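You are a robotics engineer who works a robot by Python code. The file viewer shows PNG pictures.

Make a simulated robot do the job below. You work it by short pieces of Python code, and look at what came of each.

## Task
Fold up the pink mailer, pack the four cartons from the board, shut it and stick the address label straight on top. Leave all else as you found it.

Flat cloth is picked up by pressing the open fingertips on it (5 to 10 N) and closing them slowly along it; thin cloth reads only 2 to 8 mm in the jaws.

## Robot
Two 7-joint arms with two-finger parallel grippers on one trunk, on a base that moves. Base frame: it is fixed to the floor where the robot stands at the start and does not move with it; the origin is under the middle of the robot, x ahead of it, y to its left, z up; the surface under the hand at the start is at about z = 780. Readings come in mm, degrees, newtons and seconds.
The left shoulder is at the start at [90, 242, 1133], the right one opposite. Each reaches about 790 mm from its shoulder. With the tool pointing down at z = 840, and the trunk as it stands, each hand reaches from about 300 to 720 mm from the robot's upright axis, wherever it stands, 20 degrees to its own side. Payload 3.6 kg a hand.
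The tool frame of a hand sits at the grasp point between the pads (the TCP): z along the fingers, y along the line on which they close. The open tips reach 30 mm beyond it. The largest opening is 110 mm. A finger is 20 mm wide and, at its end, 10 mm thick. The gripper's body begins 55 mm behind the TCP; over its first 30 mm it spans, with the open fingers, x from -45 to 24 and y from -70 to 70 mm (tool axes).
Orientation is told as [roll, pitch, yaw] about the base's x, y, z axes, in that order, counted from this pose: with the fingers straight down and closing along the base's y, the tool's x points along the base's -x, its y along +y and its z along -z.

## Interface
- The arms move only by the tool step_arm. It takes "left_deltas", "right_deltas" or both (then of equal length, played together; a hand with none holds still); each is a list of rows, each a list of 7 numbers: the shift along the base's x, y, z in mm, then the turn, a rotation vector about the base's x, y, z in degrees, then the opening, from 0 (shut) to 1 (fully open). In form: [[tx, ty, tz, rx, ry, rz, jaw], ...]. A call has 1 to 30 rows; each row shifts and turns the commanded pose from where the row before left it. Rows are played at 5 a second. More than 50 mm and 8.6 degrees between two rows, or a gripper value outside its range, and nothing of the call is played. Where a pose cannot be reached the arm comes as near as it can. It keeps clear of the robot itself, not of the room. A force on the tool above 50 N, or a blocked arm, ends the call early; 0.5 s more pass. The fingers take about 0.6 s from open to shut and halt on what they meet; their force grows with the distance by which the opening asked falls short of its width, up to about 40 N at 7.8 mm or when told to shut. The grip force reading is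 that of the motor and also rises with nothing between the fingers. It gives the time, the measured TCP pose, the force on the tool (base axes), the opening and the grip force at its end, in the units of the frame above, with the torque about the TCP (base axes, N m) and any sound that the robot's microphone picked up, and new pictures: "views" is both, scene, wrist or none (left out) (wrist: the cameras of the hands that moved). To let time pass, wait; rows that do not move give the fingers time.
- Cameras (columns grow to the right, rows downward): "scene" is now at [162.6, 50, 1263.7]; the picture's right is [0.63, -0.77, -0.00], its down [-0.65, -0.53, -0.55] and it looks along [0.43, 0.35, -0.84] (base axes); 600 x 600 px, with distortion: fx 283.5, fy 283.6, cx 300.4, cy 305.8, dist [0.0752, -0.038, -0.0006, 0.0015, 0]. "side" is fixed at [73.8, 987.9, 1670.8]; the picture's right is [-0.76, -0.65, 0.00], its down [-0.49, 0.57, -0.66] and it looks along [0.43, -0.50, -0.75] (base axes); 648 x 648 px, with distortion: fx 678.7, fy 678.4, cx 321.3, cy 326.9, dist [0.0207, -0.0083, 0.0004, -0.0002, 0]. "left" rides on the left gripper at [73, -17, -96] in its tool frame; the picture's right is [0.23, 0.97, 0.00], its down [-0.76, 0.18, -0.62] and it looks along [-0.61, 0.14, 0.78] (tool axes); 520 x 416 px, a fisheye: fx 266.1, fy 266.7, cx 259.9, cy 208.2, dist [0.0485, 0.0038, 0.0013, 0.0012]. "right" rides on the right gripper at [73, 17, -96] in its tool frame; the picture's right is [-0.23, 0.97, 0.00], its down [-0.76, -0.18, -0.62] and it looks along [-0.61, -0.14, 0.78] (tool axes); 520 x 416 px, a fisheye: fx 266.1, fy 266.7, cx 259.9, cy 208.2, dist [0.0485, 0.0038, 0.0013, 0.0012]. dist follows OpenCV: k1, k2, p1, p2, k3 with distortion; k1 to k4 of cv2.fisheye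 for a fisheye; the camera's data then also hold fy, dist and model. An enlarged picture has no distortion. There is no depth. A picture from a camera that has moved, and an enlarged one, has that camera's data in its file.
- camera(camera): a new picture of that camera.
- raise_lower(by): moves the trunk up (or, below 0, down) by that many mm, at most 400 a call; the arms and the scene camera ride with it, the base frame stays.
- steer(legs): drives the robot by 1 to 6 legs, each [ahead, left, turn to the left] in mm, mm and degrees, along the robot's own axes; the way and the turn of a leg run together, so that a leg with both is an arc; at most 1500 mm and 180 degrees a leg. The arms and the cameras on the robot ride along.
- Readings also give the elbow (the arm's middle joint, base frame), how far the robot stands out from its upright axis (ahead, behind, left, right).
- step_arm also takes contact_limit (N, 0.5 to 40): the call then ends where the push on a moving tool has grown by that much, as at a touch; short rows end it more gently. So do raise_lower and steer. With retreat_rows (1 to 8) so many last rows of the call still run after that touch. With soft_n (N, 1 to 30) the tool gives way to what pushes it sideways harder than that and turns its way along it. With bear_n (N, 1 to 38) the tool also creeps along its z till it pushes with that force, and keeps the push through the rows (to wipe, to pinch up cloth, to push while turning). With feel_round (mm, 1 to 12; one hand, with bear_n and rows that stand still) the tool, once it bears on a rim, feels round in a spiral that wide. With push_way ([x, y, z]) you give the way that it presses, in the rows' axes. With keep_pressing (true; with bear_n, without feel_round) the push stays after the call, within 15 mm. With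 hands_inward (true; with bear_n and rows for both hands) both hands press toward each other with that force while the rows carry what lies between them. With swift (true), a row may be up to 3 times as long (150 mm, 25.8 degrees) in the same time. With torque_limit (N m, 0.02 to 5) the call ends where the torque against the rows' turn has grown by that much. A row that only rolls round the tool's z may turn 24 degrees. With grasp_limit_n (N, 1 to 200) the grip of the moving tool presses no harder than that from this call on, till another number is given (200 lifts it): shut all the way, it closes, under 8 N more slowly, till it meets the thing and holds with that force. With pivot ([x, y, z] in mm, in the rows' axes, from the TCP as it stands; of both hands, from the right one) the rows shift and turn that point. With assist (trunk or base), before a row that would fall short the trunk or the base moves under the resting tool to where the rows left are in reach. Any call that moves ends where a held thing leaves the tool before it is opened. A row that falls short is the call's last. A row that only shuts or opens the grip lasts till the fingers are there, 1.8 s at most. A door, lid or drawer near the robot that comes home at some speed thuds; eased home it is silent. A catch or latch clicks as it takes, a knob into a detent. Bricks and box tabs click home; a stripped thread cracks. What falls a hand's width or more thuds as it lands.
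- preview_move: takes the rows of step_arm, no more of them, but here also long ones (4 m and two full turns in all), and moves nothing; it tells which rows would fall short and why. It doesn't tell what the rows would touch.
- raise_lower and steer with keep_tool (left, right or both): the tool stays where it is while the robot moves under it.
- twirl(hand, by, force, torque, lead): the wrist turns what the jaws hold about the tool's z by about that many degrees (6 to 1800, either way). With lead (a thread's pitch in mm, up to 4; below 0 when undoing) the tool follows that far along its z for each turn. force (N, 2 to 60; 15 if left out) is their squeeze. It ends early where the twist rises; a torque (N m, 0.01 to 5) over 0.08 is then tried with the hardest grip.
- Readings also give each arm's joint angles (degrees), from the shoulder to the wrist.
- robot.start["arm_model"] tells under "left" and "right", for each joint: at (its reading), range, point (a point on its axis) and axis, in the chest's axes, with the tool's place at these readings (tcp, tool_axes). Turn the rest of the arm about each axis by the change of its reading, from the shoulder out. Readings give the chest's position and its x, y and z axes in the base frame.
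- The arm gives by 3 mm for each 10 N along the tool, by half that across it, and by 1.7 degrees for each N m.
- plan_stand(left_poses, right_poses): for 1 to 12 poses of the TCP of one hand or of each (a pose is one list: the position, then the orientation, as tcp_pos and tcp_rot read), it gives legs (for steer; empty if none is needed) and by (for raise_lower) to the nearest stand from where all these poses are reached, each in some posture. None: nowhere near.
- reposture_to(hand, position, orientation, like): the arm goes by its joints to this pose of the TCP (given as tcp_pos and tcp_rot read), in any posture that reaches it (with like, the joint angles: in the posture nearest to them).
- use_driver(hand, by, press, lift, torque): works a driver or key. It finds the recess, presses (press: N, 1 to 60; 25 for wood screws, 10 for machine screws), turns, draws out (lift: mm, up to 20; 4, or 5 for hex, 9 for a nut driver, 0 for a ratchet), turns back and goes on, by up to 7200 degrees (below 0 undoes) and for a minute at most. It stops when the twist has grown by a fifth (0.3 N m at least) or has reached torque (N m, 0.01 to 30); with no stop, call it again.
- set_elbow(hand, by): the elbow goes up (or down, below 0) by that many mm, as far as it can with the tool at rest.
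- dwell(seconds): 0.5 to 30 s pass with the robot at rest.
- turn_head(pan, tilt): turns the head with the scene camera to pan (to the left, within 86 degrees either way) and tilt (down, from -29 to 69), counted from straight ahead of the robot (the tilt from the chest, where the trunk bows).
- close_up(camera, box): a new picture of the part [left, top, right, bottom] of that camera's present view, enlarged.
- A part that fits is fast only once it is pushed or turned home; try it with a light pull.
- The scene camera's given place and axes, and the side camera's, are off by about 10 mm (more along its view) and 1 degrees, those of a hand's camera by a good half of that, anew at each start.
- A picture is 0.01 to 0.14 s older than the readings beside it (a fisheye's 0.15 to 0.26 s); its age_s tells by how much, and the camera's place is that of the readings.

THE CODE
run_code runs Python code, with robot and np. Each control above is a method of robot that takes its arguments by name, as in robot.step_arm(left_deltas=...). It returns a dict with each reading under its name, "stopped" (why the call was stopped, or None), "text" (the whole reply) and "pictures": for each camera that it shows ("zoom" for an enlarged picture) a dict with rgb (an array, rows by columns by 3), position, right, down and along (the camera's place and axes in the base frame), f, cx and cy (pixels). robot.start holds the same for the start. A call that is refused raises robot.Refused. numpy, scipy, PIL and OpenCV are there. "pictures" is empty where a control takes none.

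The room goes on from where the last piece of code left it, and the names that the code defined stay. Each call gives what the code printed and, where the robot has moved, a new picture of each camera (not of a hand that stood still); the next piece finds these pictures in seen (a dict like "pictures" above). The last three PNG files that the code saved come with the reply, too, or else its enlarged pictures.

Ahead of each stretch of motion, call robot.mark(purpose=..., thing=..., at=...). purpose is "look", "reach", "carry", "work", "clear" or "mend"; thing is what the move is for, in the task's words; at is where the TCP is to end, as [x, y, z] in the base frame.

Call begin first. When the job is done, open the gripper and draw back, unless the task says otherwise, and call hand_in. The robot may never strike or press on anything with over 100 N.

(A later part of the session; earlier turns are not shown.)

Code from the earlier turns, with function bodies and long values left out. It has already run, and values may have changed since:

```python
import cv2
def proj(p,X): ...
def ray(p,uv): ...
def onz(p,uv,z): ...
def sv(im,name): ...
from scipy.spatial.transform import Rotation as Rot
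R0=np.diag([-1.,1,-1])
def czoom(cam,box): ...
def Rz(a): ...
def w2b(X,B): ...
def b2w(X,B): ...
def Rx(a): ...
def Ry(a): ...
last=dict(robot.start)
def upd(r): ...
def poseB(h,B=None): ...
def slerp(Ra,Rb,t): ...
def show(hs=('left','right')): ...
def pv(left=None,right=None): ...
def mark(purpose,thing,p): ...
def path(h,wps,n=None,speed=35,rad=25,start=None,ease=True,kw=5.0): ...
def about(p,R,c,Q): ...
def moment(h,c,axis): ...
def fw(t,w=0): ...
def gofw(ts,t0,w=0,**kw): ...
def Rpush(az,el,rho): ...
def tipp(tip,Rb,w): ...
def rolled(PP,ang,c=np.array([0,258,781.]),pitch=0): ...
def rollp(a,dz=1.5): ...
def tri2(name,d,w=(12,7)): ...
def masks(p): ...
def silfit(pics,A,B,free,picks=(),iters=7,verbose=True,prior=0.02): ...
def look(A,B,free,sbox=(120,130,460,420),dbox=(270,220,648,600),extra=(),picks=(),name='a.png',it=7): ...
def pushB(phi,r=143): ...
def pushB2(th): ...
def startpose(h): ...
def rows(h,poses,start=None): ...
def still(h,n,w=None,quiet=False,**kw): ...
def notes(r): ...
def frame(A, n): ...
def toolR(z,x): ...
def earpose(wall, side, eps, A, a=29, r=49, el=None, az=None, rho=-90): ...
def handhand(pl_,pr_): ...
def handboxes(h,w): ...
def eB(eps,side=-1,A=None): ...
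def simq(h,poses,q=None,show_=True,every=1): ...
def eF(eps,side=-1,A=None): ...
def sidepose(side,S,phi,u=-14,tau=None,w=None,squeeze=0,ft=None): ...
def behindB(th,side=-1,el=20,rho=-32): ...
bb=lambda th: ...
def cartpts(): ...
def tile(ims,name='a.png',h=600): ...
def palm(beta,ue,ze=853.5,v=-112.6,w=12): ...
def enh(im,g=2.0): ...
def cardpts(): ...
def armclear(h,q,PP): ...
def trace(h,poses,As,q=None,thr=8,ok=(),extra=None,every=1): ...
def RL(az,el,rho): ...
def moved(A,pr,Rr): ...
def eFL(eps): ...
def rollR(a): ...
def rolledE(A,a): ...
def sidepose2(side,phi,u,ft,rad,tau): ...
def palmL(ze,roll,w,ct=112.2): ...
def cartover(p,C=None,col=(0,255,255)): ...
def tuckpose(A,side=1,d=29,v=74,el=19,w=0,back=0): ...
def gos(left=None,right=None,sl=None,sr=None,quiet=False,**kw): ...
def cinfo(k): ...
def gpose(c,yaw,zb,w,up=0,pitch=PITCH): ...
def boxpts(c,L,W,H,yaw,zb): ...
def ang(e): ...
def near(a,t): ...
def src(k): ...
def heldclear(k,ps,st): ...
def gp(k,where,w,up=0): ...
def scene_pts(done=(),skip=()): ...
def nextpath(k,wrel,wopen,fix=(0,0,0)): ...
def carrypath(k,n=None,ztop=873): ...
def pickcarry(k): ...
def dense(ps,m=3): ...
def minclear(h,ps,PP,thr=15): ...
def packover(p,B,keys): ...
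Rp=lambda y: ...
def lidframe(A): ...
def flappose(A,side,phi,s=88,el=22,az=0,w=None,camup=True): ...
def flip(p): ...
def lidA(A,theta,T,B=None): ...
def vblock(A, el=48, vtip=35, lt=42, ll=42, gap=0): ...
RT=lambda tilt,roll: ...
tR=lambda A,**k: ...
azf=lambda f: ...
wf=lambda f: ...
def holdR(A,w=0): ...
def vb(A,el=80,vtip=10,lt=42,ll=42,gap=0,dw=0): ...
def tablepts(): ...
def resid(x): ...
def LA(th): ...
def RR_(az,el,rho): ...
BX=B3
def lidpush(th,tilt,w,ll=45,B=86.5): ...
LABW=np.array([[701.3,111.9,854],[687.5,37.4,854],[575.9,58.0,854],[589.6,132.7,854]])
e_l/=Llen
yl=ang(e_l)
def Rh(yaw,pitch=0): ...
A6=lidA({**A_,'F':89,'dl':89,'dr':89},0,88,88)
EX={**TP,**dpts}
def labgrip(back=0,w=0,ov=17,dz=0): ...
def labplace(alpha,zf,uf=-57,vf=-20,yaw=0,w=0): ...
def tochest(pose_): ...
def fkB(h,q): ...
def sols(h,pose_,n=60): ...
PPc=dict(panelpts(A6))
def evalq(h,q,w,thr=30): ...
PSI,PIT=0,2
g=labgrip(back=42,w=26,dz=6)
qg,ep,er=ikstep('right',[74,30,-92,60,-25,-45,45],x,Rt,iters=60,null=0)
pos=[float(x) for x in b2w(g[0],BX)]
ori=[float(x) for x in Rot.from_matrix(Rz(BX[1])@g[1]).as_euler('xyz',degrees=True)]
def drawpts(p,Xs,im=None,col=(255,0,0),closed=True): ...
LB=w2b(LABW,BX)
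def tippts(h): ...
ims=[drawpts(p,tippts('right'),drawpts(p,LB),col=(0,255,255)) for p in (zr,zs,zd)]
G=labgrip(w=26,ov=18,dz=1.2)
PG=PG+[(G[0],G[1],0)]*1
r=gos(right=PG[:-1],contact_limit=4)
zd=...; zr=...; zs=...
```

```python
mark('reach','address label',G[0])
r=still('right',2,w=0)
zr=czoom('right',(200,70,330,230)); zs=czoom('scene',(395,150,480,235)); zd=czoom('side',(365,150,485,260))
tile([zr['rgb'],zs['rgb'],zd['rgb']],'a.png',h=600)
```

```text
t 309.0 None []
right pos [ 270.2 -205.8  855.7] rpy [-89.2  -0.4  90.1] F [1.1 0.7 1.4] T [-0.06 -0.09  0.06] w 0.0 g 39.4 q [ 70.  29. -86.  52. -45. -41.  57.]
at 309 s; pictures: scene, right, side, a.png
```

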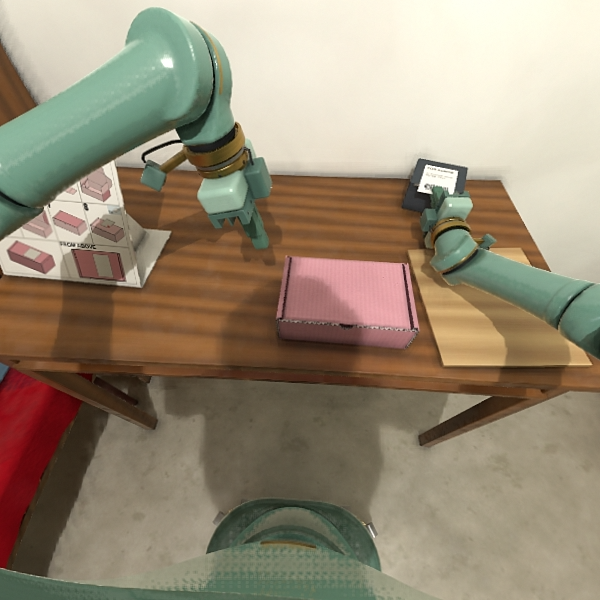

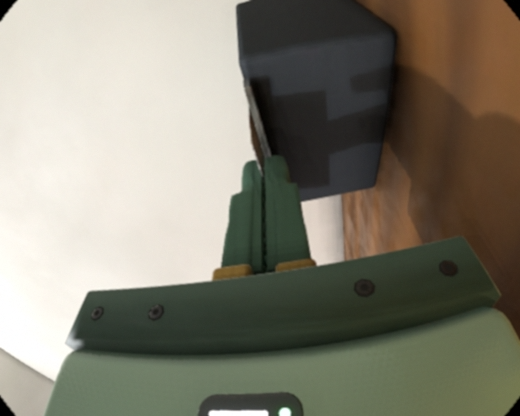

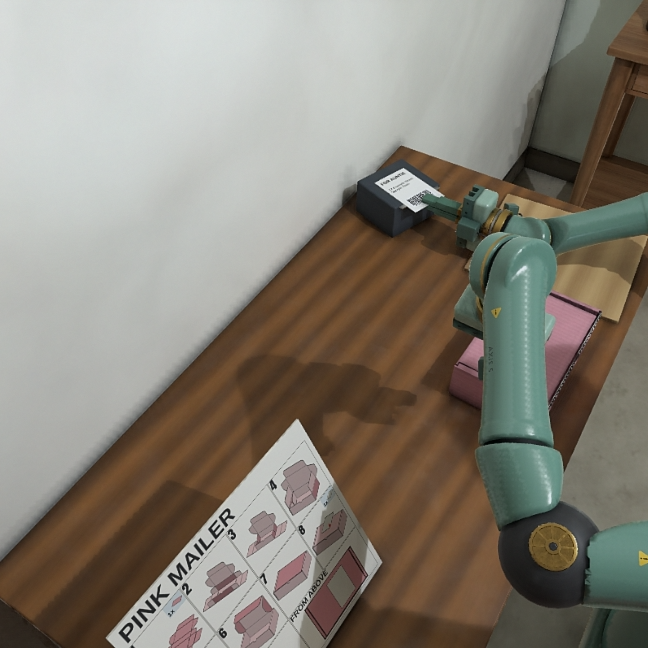

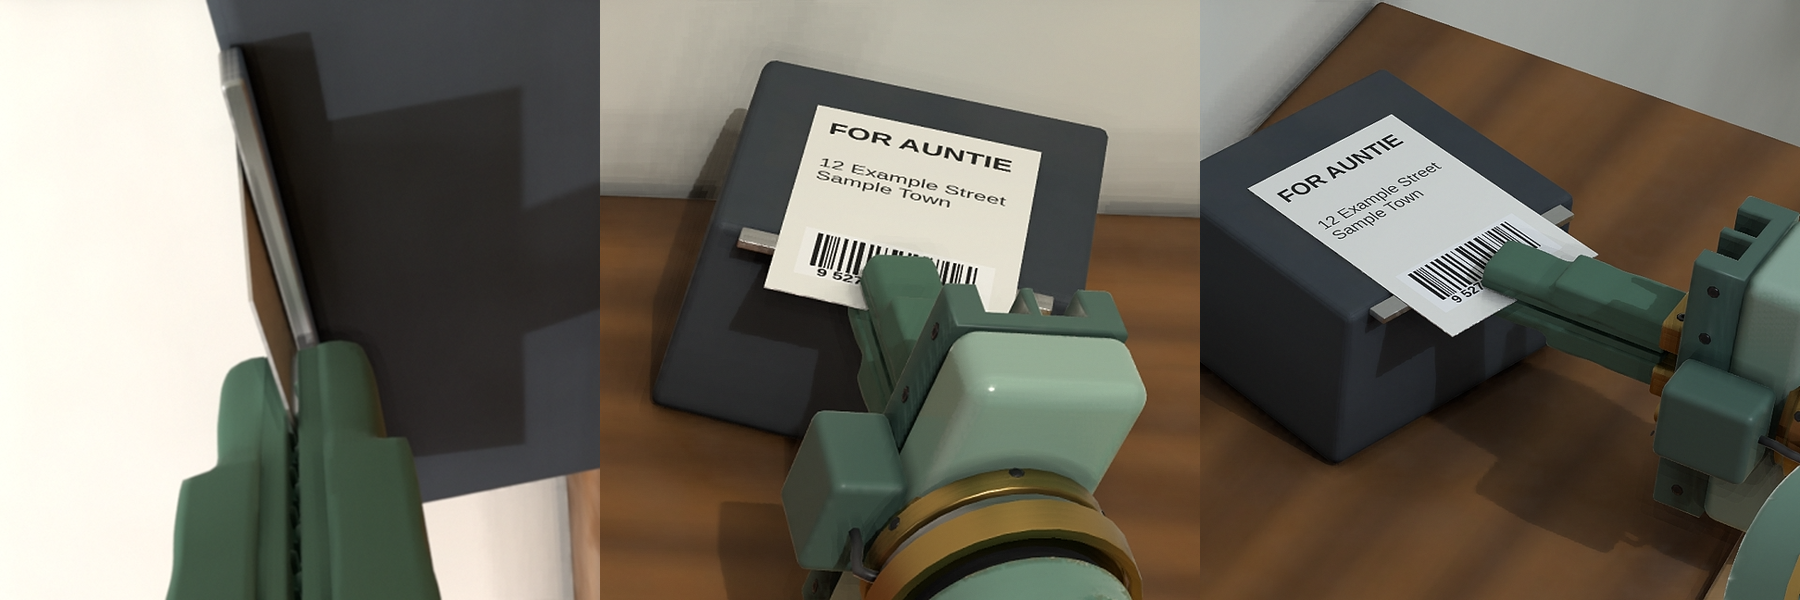

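```python
zd0=zd;zs0=zs
pg,Rg=G[0],G[1]
PE=[(pg-e_l*a+[0,0,b],Rg,0) for a,b in((1,2),(3,6),(6,11),(10,17),(14,23),(18,28))]
mark('carry','address label',PE[-1][0])
r=gos(right=PE,contact_limit=9)
zr=czoom('right',(160,20,340,230)); zs=czoom('scene',(395,140,490,235)); zd=czoom('side',(365,140,485,260))
tile([zr['rgb'],zs['rgb'],zd['rgb']],'a.png',h=600)
```

```text
t 310.9 None []
right pos [ 252.9 -201.4  881.3] rpy [-89.2   0.1  89.5] F [ 0.6 -0.8 -0.6] T [ 0.01 -0.    0.03] w 0.0 g 39.9 q [ 70.  35. -84.  65. -34. -45.  46.]
at 311 s; pictures: scene, right, side, a.png
```

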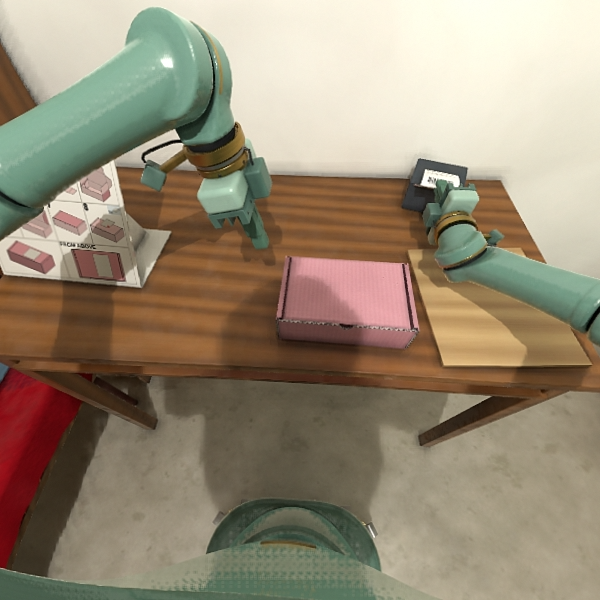

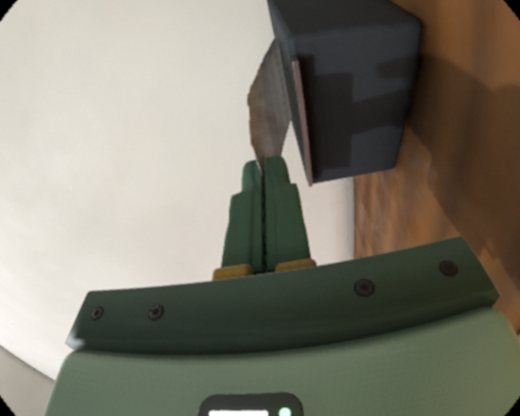

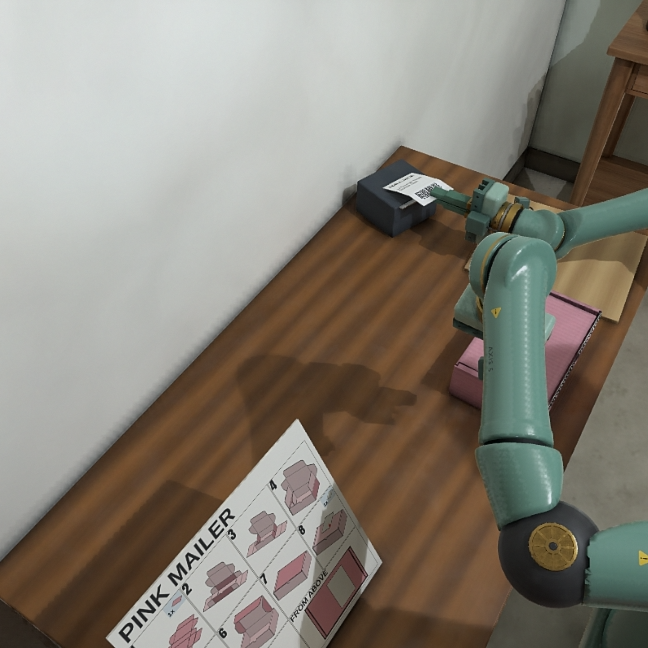

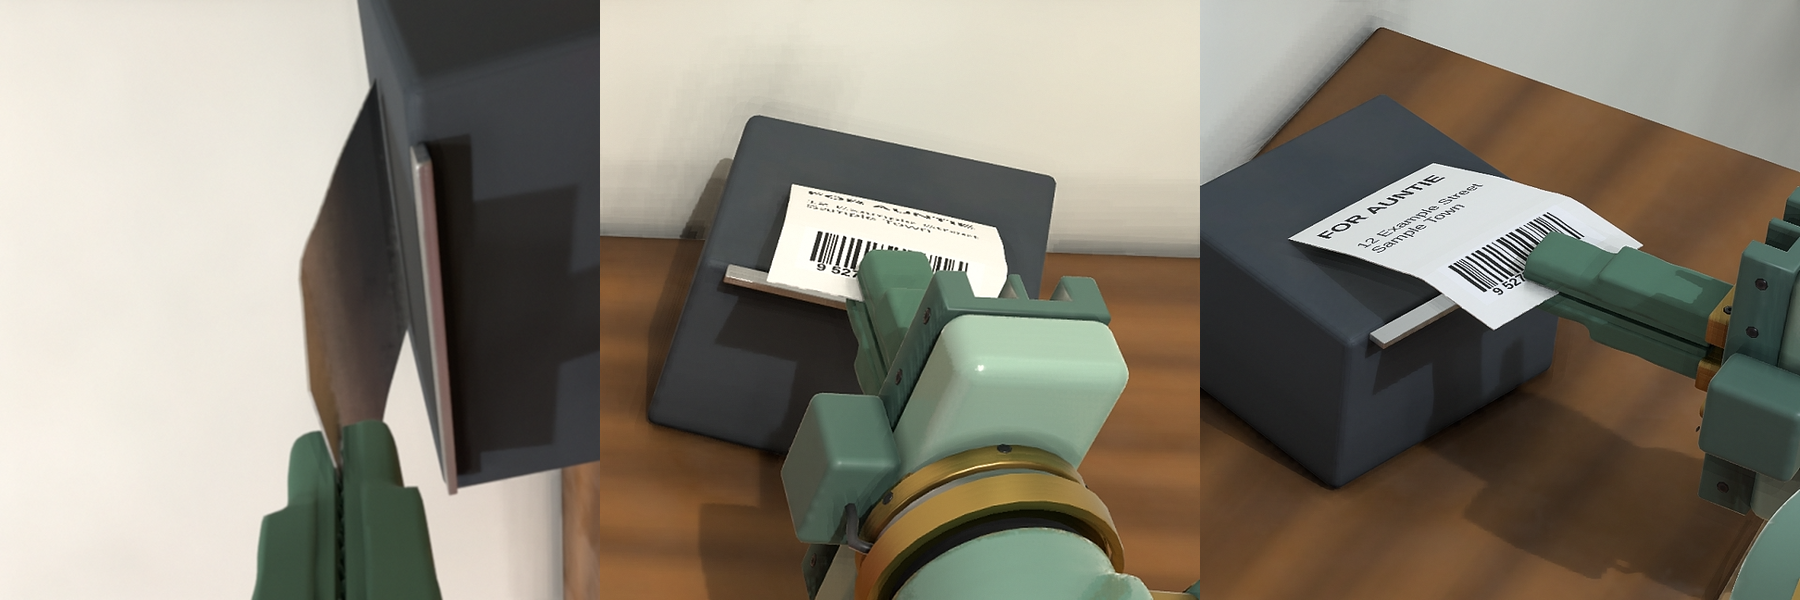

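```python
def labplace(alpha,zf,uf=-57,vf=-20,yaw=0,w=0):
    Rb=Rz(yaw)@Ry(alpha)@Rh(PSI-yl,0);return tipp(np.array([uf,vf,zf])+Rz(yaw)@Ry(alpha)@np.array([18.,0,0]),Rb,w)
p0,Rb0=poseB('right')
E=labplace(0,935,uf=-42,vf=-21,yaw=-0.6)
W=[(p0+[-35,8,55],Rb0,0),(np.array([60,-105,948.]),slerp(Rb0,E[1],0.6),0),E]
PC=path('right',W,speed=30,rad=45)
print(len(PC))
q=trace('right',PC,[A6]*len(PC),extra=EX,thr=15)
print([handhand(poseB('left')+(0,),p) for p in PC[-2:]])
pv(right=PC+[labplace(0,905,uf=-50),labplace(3,880,uf=-55),labplace(5,870)])
```

```text
13
0 [ 243. -199.  896.] [ 71  37 -84  71 -30 -47  42] [] {} tb 
1 [ 231. -196.  915.] [ 71  40 -83  78 -24 -50  37] [] {} tb 
2 [ 210. -188.  933.] [ 71  43 -82  86 -19 -55  33] [] {} tb 
3 [ 183. -174.  939.] [ 70  46 -82  95 -18 -58  32] [] {} tb 
4 [ 153. -157.  941.] [ 68  49 -82 102 -17 -62  31] [] {} tb 
5 [ 122. -140.  943.] [ 66  50 -82 109 -16 -65  30] [] {} tb 
6 [  91. -122.  946.] [ 64  51 -83 116 -16 -69  30] [] {} tb 
7 [  60. -104.  946.] [ 62  52 -83 122 -17 -72  29] [] {} tb 
8 [ 31. -86. 945.] [ 59  51 -84 126 -18 -76  28] [] {} tb 
9 [  5. -68. 942.] [ 57  50 -85 130 -19 -80  27] [] {} tb 
10 [-19. -53. 939.] [ 55  48 -86 132 -21 -83  26] [] {} tb 
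11 [-38. -40. 937.] [ 53  47 -87 134 -22 -85  25] [] {} tb 
12 [-53. -30. 935.] [ 51  46 -88 135 -23 -86  24] [] {} tb 
[(156.5, 'tip-', 'tip-'), (148.9, 'tip-', 'tip-')]
preview 16 every row is in reach
at 311 s; pictures: scene, side
```

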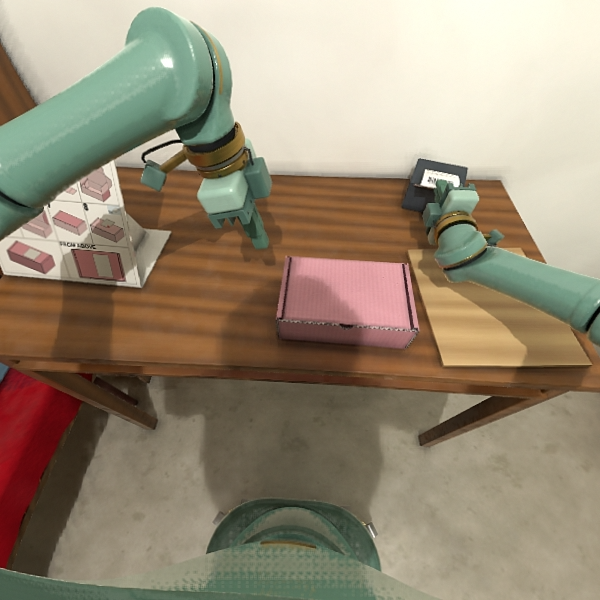

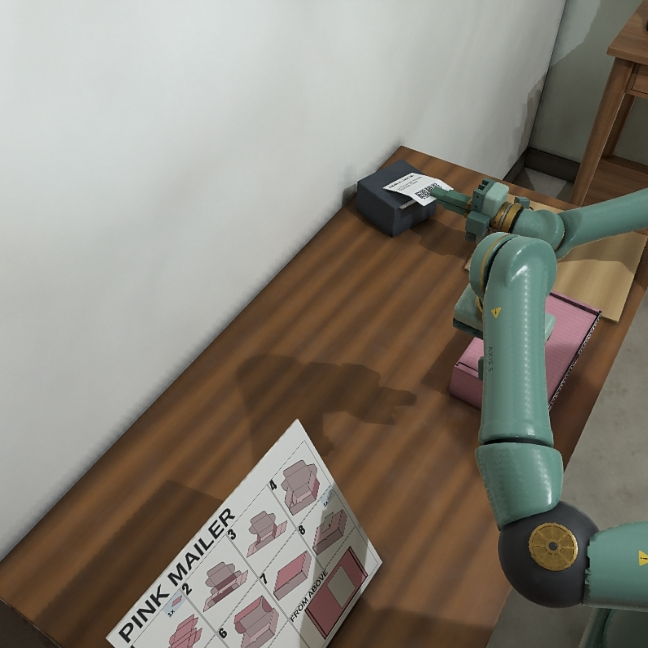

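```python
mark('carry','address label',E[0])
r=gos(right=PC)
zr=czoom('right',(130,0,390,260)); zs=czoom('scene',(265,225,435,375)); zd=czoom('side',(490,240,630,420)); zl=czoom('left',(110,80,350,300))
tile([zr['rgb'],zs['rgb'],zd['rgb']],'a.png',h=600)
```

```text
t 313.9 None []
right pos [-51.2 -30.  938.1] rpy [-89.5   0.  107.3] F [-0.1  0.8 -0.5] T [-0.02 -0.02  0.  ] w 0.0 g 40.4 q [ 55.  46. -91. 136. -21. -88.  26.]
at 314 s; pictures: scene, right, side, a.png
```

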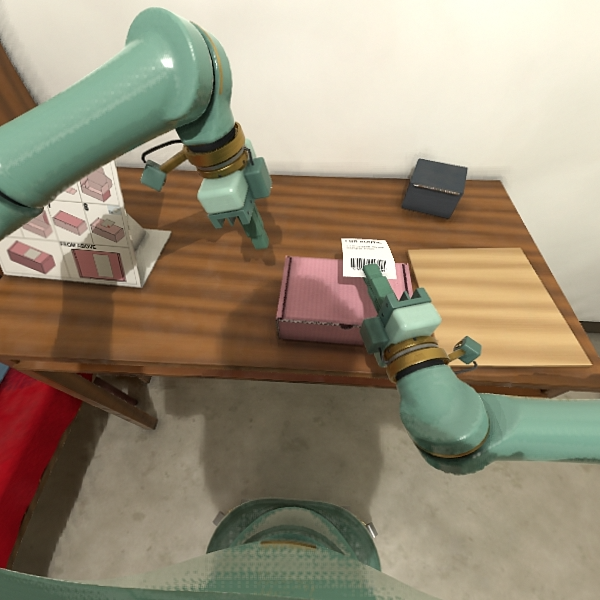

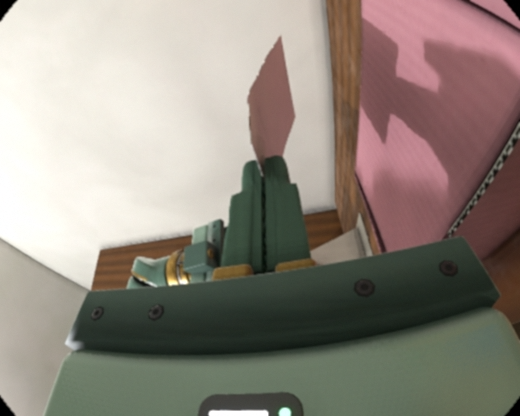

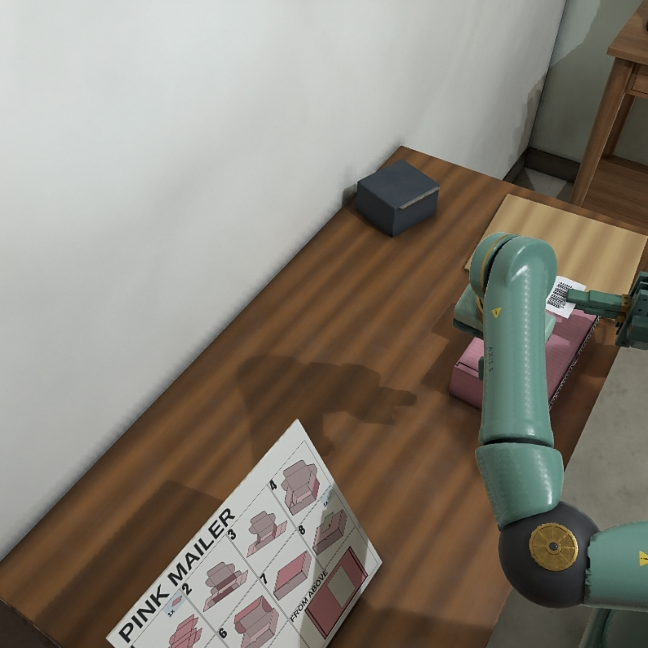

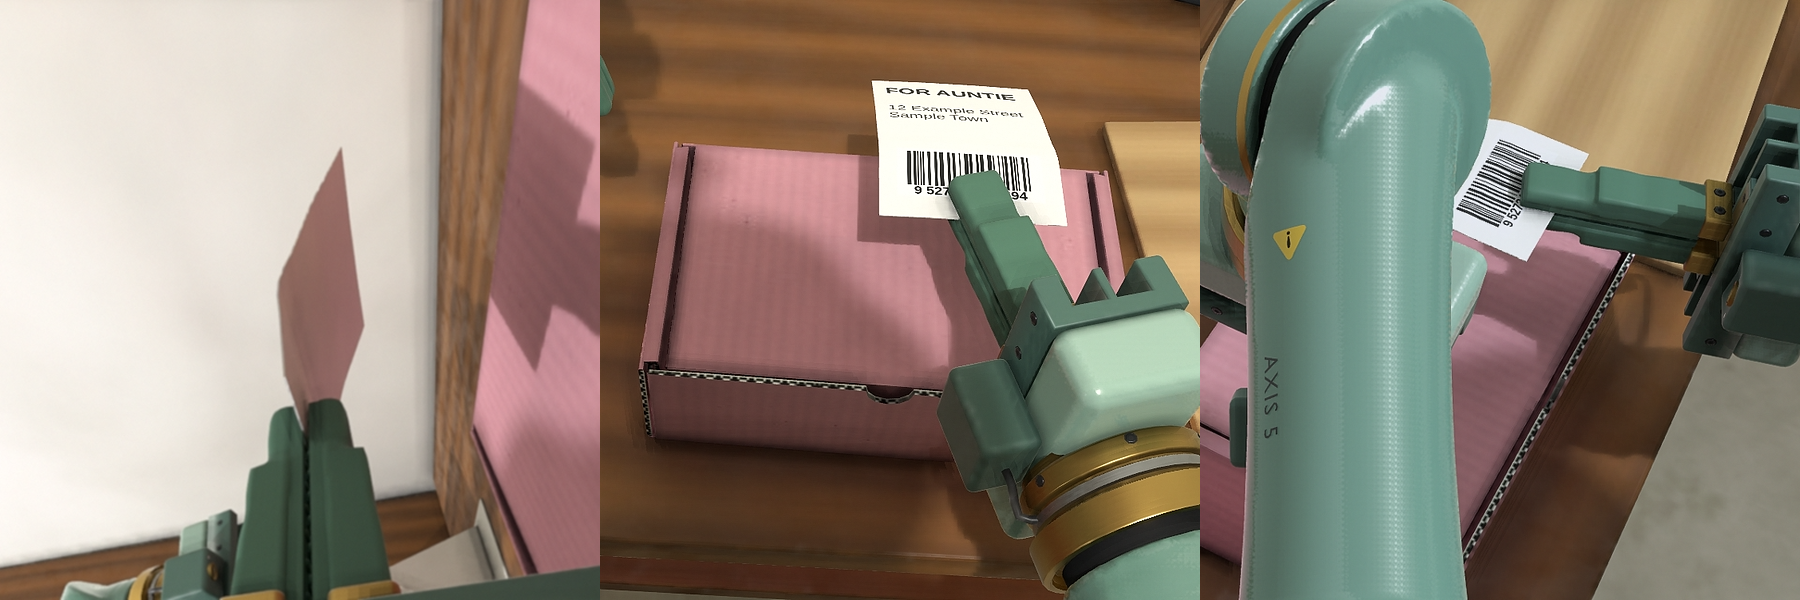

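```python
zs=czoom('scene',(325,220,415,310)); zd=czoom('side',(530,260,610,340)); zr=czoom('right',(190,25,340,175))
sv(zs['rgb'],'a.png');sv(zd['rgb'],'b.png');sv(zr['rgb'],'c.png')
```

```text
at 314 s; pictures: a.png, b.png, c.png
```

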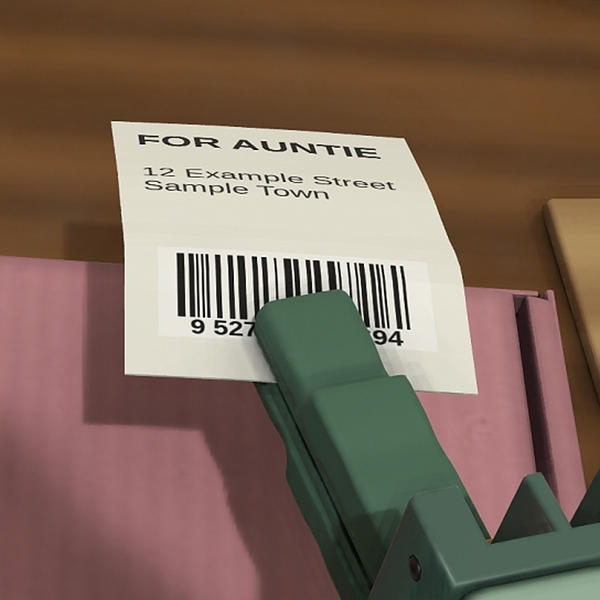

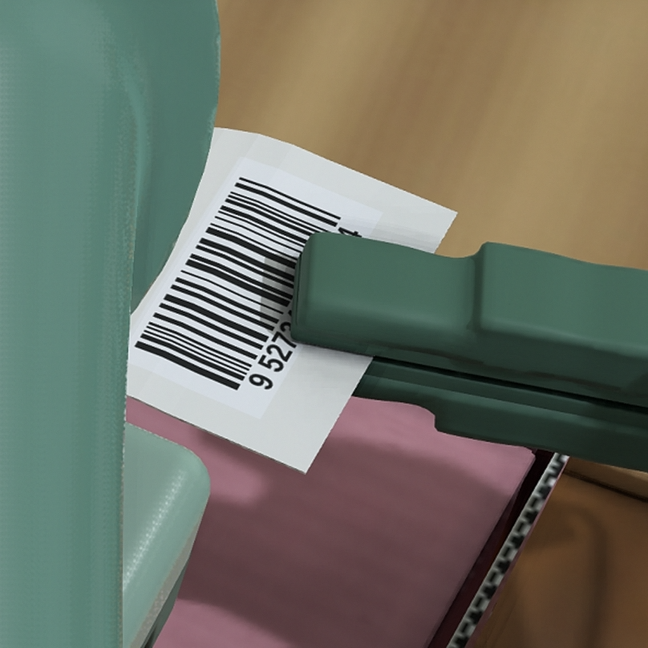

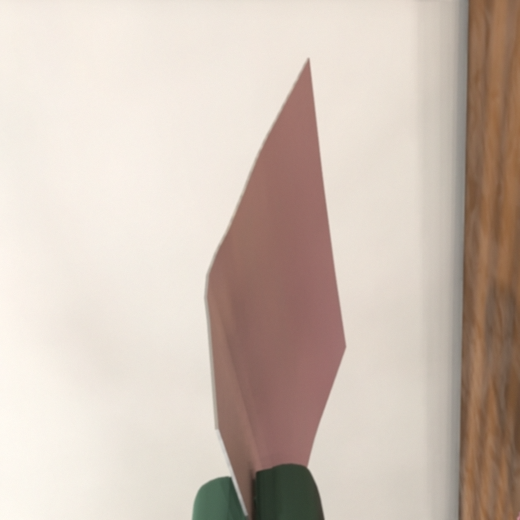

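```python
from scipy.optimize import least_squares
LL,LW=113.5,76.
def labpts(x,L=LL,W=LW):
    u,v,z,yaw,roll,a1,a2,a3=x[:8];R=Rz(yaw)@Rx(roll);c=[np.zeros(3)]
    for a in(a1,a2,a3): c.append(c[-1]+L/3*np.array([np.cos(np.radians(a)),0,-np.sin(np.radians(a))]))
    c=np.array(c);o=np.array([u,v,z])
    return {'L':o+(c+[0,W/2,0])@R.T,'R':o+(c-[0,W/2,0])@R.T}
picks=[(zs,'L',0,(125,375)),(zs,'R',0,(478,394)),(zs,'L',3,(111,121)),(zs,'R',3,(404,138)),(zs,'R',1,(461,266)),
       (zd,'L',0,(306,473)),(zd,'R',0,(458,213)),
       (zr,'R',3,(309,57)),(zr,'L',3,(346,348)),(zr,'R',0,(216,428)),(zr,'R',1,(206,283))]
def fitlab(picks,x0,wts=None,free=False):
    def rs(x):
        G_=labpts(x,*(x[8:10] if free else (LL,LW)));out=[]
        for p,s,i,uv in picks:
            d=b2w(G_[s][i],BX)-p['position'];r_=ray(p,uv)[0];out.append((d-(d@r_)*r_)*(wts or {}).get(id(p),1))
        return np.concatenate(out+[0.02*(x-x0)])
    s=least_squares(rs,x0);return s.x,np.linalg.norm(s.fun[:3*len(picks)].reshape(-1,3),axis=1).round(1)
x0=np.array([-40,-21,938,0,0,0,20,28.])
for pk in (picks,picks[:5],picks[:7],picks[:5]+picks[7:]):
    x,e=fitlab(pk,x0);print(x.round(1),e,(labpts(x)['L'][3]+labpts(x)['R'][3]).round(1)/2)
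x,e=fitlab(picks,np.r_[x0,LL,LW],free=True);print(x.round(1),e)
p,Rb=poseB('right');print('tip',(p+30*(Rb@R0)[:,2]).round(1),'nominal front edge',(p+30*(Rb@R0)[:,2]-18*Rz(-0.6)[:,0]).round(1))
# box edges in the same scene picture
zb=czoom('scene',(265,225,435,375));sv(zb['rgb'],'a.png')
```

```text
[-40.4 -21.6 937.2  -0.5  -0.3   0.3   9.   32.5] [1.1 0.6 0.6 0.1 0.8 1.  1.1 0.9 0.2 0.6 2.4] [ 66.7  -22.65 910.7 ]
[-39.5 -22.8 935.8  -0.2  -0.4  -0.1  18.2  23.7] [0.2 0.2 0.2 0.2 0.2] [ 68.95 -23.45 908.85]
[-39.4 -22.8 936.   -0.3  -0.4   0.4  18.8  23. ] [0.4 0.1 0.2 0.2 0.1 0.3 0.3] [ 69.05 -23.5  908.8 ]
[-41.4 -21.8 937.4  -0.4  -0.2   0.2  14.4  27. ] [0.7 0.8 0.7 0.2 0.7 0.8 0.3 0.7 2. ] [ 66.75 -22.55 910.7 ]
[-40.1 -21.8 936.9  -0.4  -0.5  -0.   20.2  21.  111.   75. ] [0.5 1.  0.6 0.3 1.  0.8 0.9 0.7 0.1 0.6 1.9]
tip [-22.6 -21.1 937.8] nominal front edge [-40.6 -20.9 937.8]
at 314 s; pictures: a.png
```

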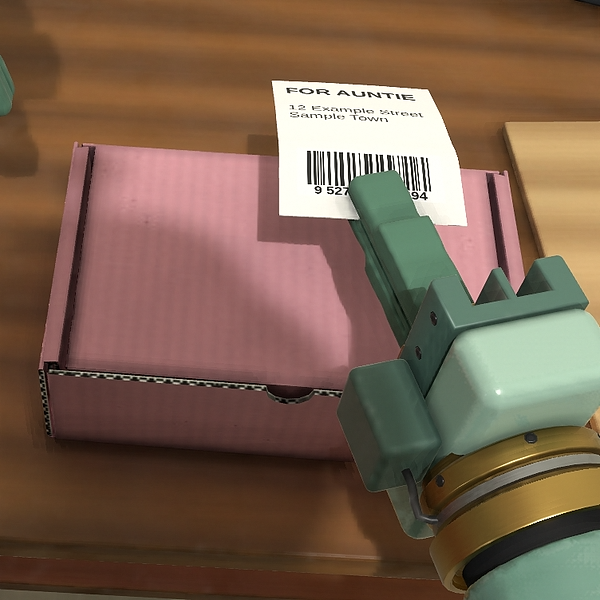

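```python
C=w2b(onz(zb,np.array([(96,146),(486,172),(517,400),(67,366)],float),852.5),BX);print(C.round(1),C.mean(0).round(1))
print('yaw back',np.degrees(np.arctan2(C[1,0]-C[0,0],C[0,1]-C[1,1])).round(2),'front',np.degrees(np.arctan2(C[2,0]-C[3,0],C[3,1]-C[2,1])).round(2),'sides',np.degrees(np.arctan2(C[0,1]-C[3,1],C[0,0]-C[3,0])).round(2),np.degrees(np.arctan2(C[1,1]-C[2,1],C[1,0]-C[2,0])).round(2))
from scipy.optimize import minimize
def chain(alpha,zf,zl_=853.):
    l=LL/3;k=np.degrees(0.0987)
    def zz(a): 
        z1=zf-l*np.sin(np.radians(alpha));z2=z1-l*np.sin(a[0]);return z1,z2,z2-l*np.sin(a[1])
    def E_(a):
        z1,z2,z3=zz(a);return .5*k*((a[0]-np.radians(alpha))**2+(a[1]-a[0])**2)+((z1+z2)/2+(z2+z3)/2-2*zf)/l
    s=minimize(E_,[0.1,0.1],constraints=[{'type':'ineq','fun':lambda a:np.array(zz(a)[1:])-zl_}],method='SLSQP');a=s.x
    return l*(np.cos(np.radians(alpha))+np.cos(a).sum()),np.round(zz(a),1),np.degrees(a).round(1)
UF=57.5
PD=[]
for al,zf in((0.5,931),(1,920),(2,908),(3,897),(4,889),(5.5,883),(7,878),(8.5,874.5),(10,872)):
    reach,z3,aa=chain(al,zf);uf=UF-reach
    if zf>900: uf=np.interp(zf,[897,938],[UF-chain(3,897)[0],-40.6])
    PD.append(labplace(al,zf,uf=uf,vf=-20.2,yaw=-0.8));print(al,zf,round(uf,1),z3,aa)
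q=trace('right',PD,[A6]*len(PD),extra=EX,thr=8)
RbP=Rz(-90)@Ry(-14)
def dab(u,z,v=-21,w=0): return tipp([u,v-7,z+2],RbP,w)
PLh=path('left',[(dab(38,925)[0]+[0,25,0],RbP,0),dab(38,880)],n=len(PD),rad=30)
q=trace('left',PLh+[dab(38,853),dab(0,853),dab(-38,853)],[A6]*(len(PLh)+3),extra=EX,thr=8,ok=('L',))
print(min(handhand(a,b) for a,b in zip(PLh,PD)),handhand(dab(38,853),PD[-1]))
```

```text
[[  72.2  102.6  852.5]
 [  69.8 -106.2  852.5]
 [ -69.9 -103.2  852.5]
 [ -67.8  103.2  852.5]] [  1.1  -0.9 852.5]
yaw back -0.65 front -0.58 sides -0.26 -1.21
0.5 931 -42.1 [930.7 918.1 902.6] [19.5 24.1]
1 920 -44.5 [919.3 906.5 890.8] [19.9 24.5]
2 908 -47.0 [906.7 893.3 877. ] [20.8 25.4]
3 897 -49.4 [895.  881.  864.3] [21.7 26.2]
4 889 -48.9 [886.4 871.9 854.6] [22.5 27.1]
5.5 883 -51.1 [879.4 866.8 853. ] [19.3 21.5]
7 878 -52.9 [873.4 863.1 853. ] [15.9 15.4]
8.5 874.5 -53.9 [868.9 860.1 853. ] [13.4 10.9]
10 872 -54.3 [865.4 857.8 853. ] [11.6  7.4]
0 [-53. -29. 931.] [ 54  45 -91 135 -22 -89  27] [] {} tb 
1 [-55. -29. 920.] [ 53  45 -92 134 -23 -88  28] [] {} tb 
2 [-58. -29. 908.] [ 51  45 -92 133 -24 -88  29] [] {} tb 
3 [-60. -29. 898.] [ 50  45 -92 132 -25 -87  29] [] {} tb 
4 [-60. -29. 890.] [ 50  45 -92 131 -25 -86  29] [] {} tb 
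5 [-62. -29. 884.] [ 49  45 -92 131 -24 -86  29] [] {} tb 
6 [-64. -29. 879.] [ 49  45 -92 131 -23 -86  29] [] {} tb 
7 [-64. -29. 876.] [ 48  45 -91 131 -21 -86  28] [] {} tb 
8 [-65. -29. 874.] [ 48  45 -91 132 -19 -86  28] [('L', 'tip+', 7.5), ('L', 'fin+', 6.0), ('T', 'fin+', 6.7)] {} tb 
0 [ 17. 137. 965.] [  86   24  -67   93  121 -116   13] [] {} tb 
1 [ 20. 117. 963.] [  87   21  -68   90  120 -115   13] [] {} tb 
2 [ 24.  94. 962.] [  88   17  -69   87  119 -114   13] [] {} tb 
3 [ 28.  68. 960.] [  88   13  -70   83  118 -113   13] [] {} tb 
4 [ 32.  41. 958.] [  89    8  -70   78  116 -112   12] [] {} tb 
5 [ 36.  15. 955.] [  89    3  -71   72  114 -111   11] [] {} tb 
6 [ 38.  -4. 941.] [  88   -1  -71   68  112 -108    9] [] {} tb 
7 [ 38. -14. 924.] [  87   -2  -72   65  109 -106    7] [] {} tb 
8 [ 38. -21. 911.] [  86   -4  -73   63  107 -104    5] [] {} tb 
9 [ 38. -21. 884.] [  83   -4  -74   62  104 -101    3] [] {} tb 
10 [ -0. -21. 884.] [  82    0  -76   75  104 -102   12] [] {} tb 
11 [-38. -21. 884.] [  82    3  -78   85  104 -102   20] [] {} tb 
(60.2, 'tip-', 'tip-') (55.0, 'fin-', 'tip-')
at 314 s; pictures: none, as the robot has not moved
```

```python
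mark('carry','address label',PD[-1][0])
r=gos(left=PLh,right=PD)
zs=czoom('scene',(265,235,435,385)); zr=czoom('right',(160,10,380,230)); zl=czoom('left',(120,30,400,280)); zd=czoom('side',(490,270,630,410))
sv(zs['rgb'],'a.png');sv(zl['rgb'],'b.png');tile([zr['rgb'],zd['rgb']],'c.png')
```

```text
t 316.2 None []
left pos [ 37.1 -21.6 910.1] rpy [  0.  -13.8 -89.9] F [ 0.9  0.4 -0.2] T [ 0.    0.   -0.01] w 0.2 g 28.1 q [  84.   -4.  -69.   64.  105. -108.    6.]
right pos [-65.5 -29.9 873.8] rpy [-80.5  -3.2 106.9] F [ 0.7 -0.2  0.2] T [ 0.01 -0.   -0.01] w 0.0 g 40.4 q [ 50.  45. -93. 132. -19. -87.  30.]
at 316 s; pictures: scene, right, left, side, a.png, b.png, c.png
```

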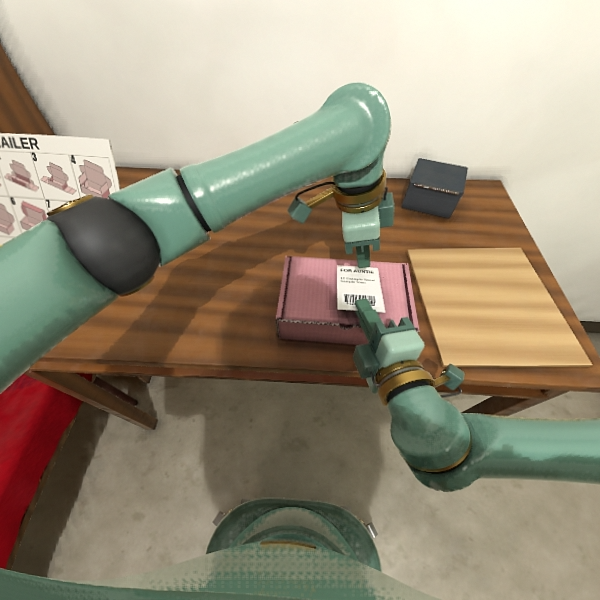

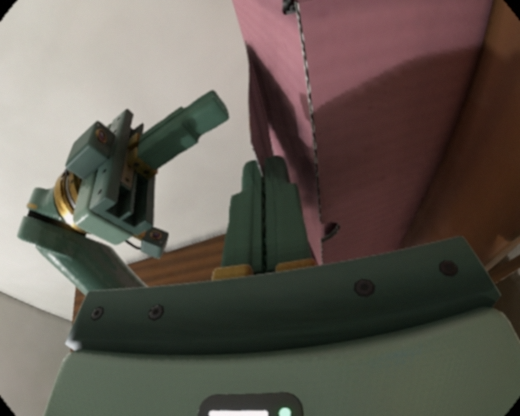

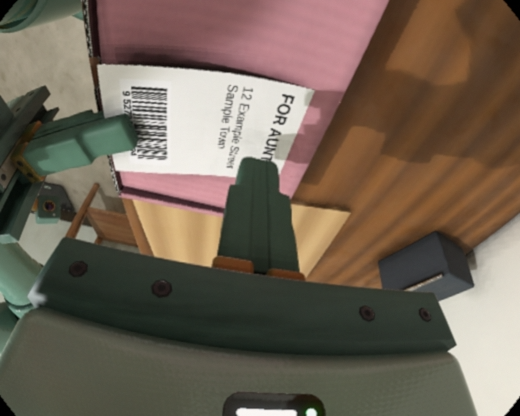

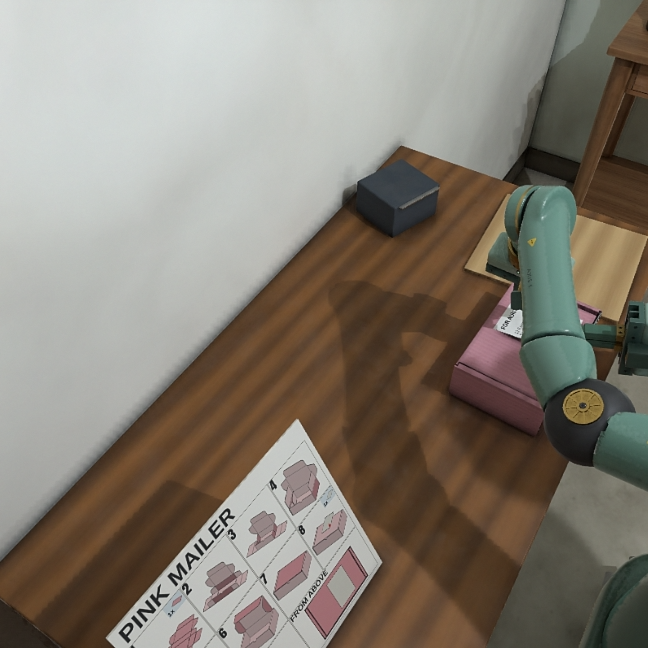

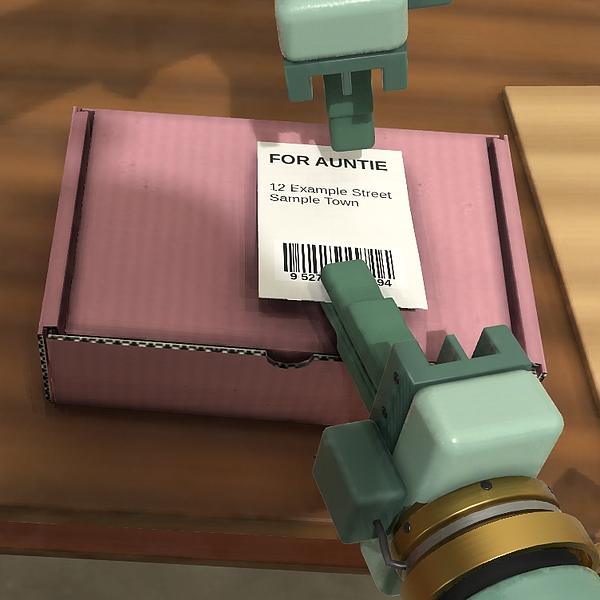

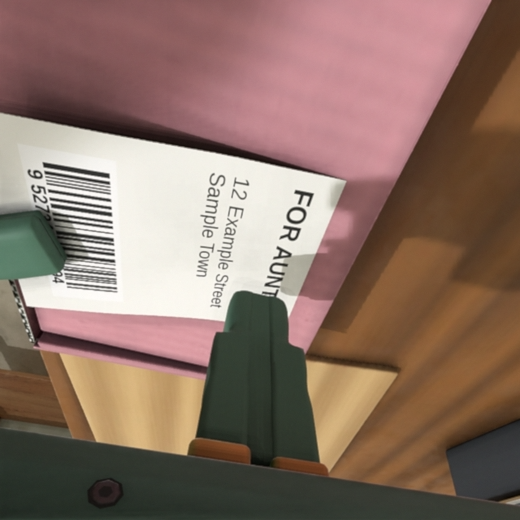

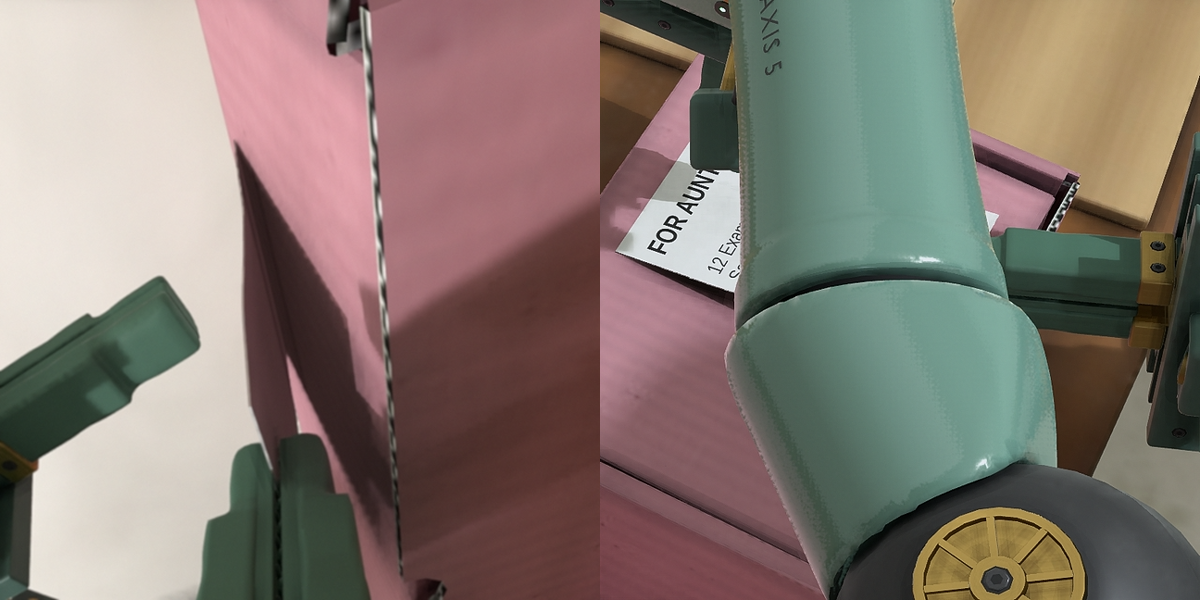

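```python
pk=[(zs,'L',0,(259,298)),(zs,'R',0,(427.5,309)),(zs,'L',3,(257.5,141.5)),(zs,'R',3,(402,150.5))]
F_=w2b(onz(zs,np.array([(257.5,141.5),(402,150.5)]),853.2),BX);N_=w2b(onz(zs,np.array([(259,298),(427.5,309)]),871.3),BX)
print(F_.round(1),N_.round(1))
print('far edge yaw',np.degrees(np.arctan2(F_[1,0]-F_[0,0],F_[0,1]-F_[1,1])).round(2),'near',np.degrees(np.arctan2(N_[1,0]-N_[0,0],N_[0,1]-N_[1,1])).round(2),'axis',np.degrees(np.arctan2(F_[:,1].mean()-N_[:,1].mean(),F_[:,0].mean()-N_[:,0].mean())).round(2))
```

```text
[[ 55.9  15.3 853.2]
 [ 55.6 -60.4 853.2]] [[-55.3  16.3 871.3]
 [-55.3 -59.3 871.3]]
far edge yaw -0.25 near -0.02 axis -0.55
at 316 s; pictures: none, as the robot has not moved
```

```python
PP1=[dab(38,z) for z in(875,870,865,861,858,855.5,853,851,849,847,845)]
mark('work','address label',dab(38,852)[0])
r=gos(left=PP1,contact_limit=6)
zs=czoom('scene',(265,235,435,385)); zr=czoom('right',(160,10,380,230)); zl=czoom('left',(80,20,400,280))
tile([zs['rgb'],zl['rgb'],zr['rgb']],'a.png')
```

```text
t 318.8 stopped in row 11 (left hand): the force on the tool changed by as much as was asked; the commanded pose now lies on the row's line, as far along as the tool got ["stopped in row 11 (left hand): the force on the tool changed by as much as was asked; the commanded pose now lies on the row's line, as far along as the tool got"]
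left pos [ 39.1 -20.6 883.1] rpy [  0.  -13.8 -89.9] F [-0.1  0.2  2.7] T [-0.01  0.02  0.04] w 0.2 g 27.9 q [  81.   -5.  -70.   62.  102. -105.    3.]
at 319 s; pictures: scene, left, side, a.png
```

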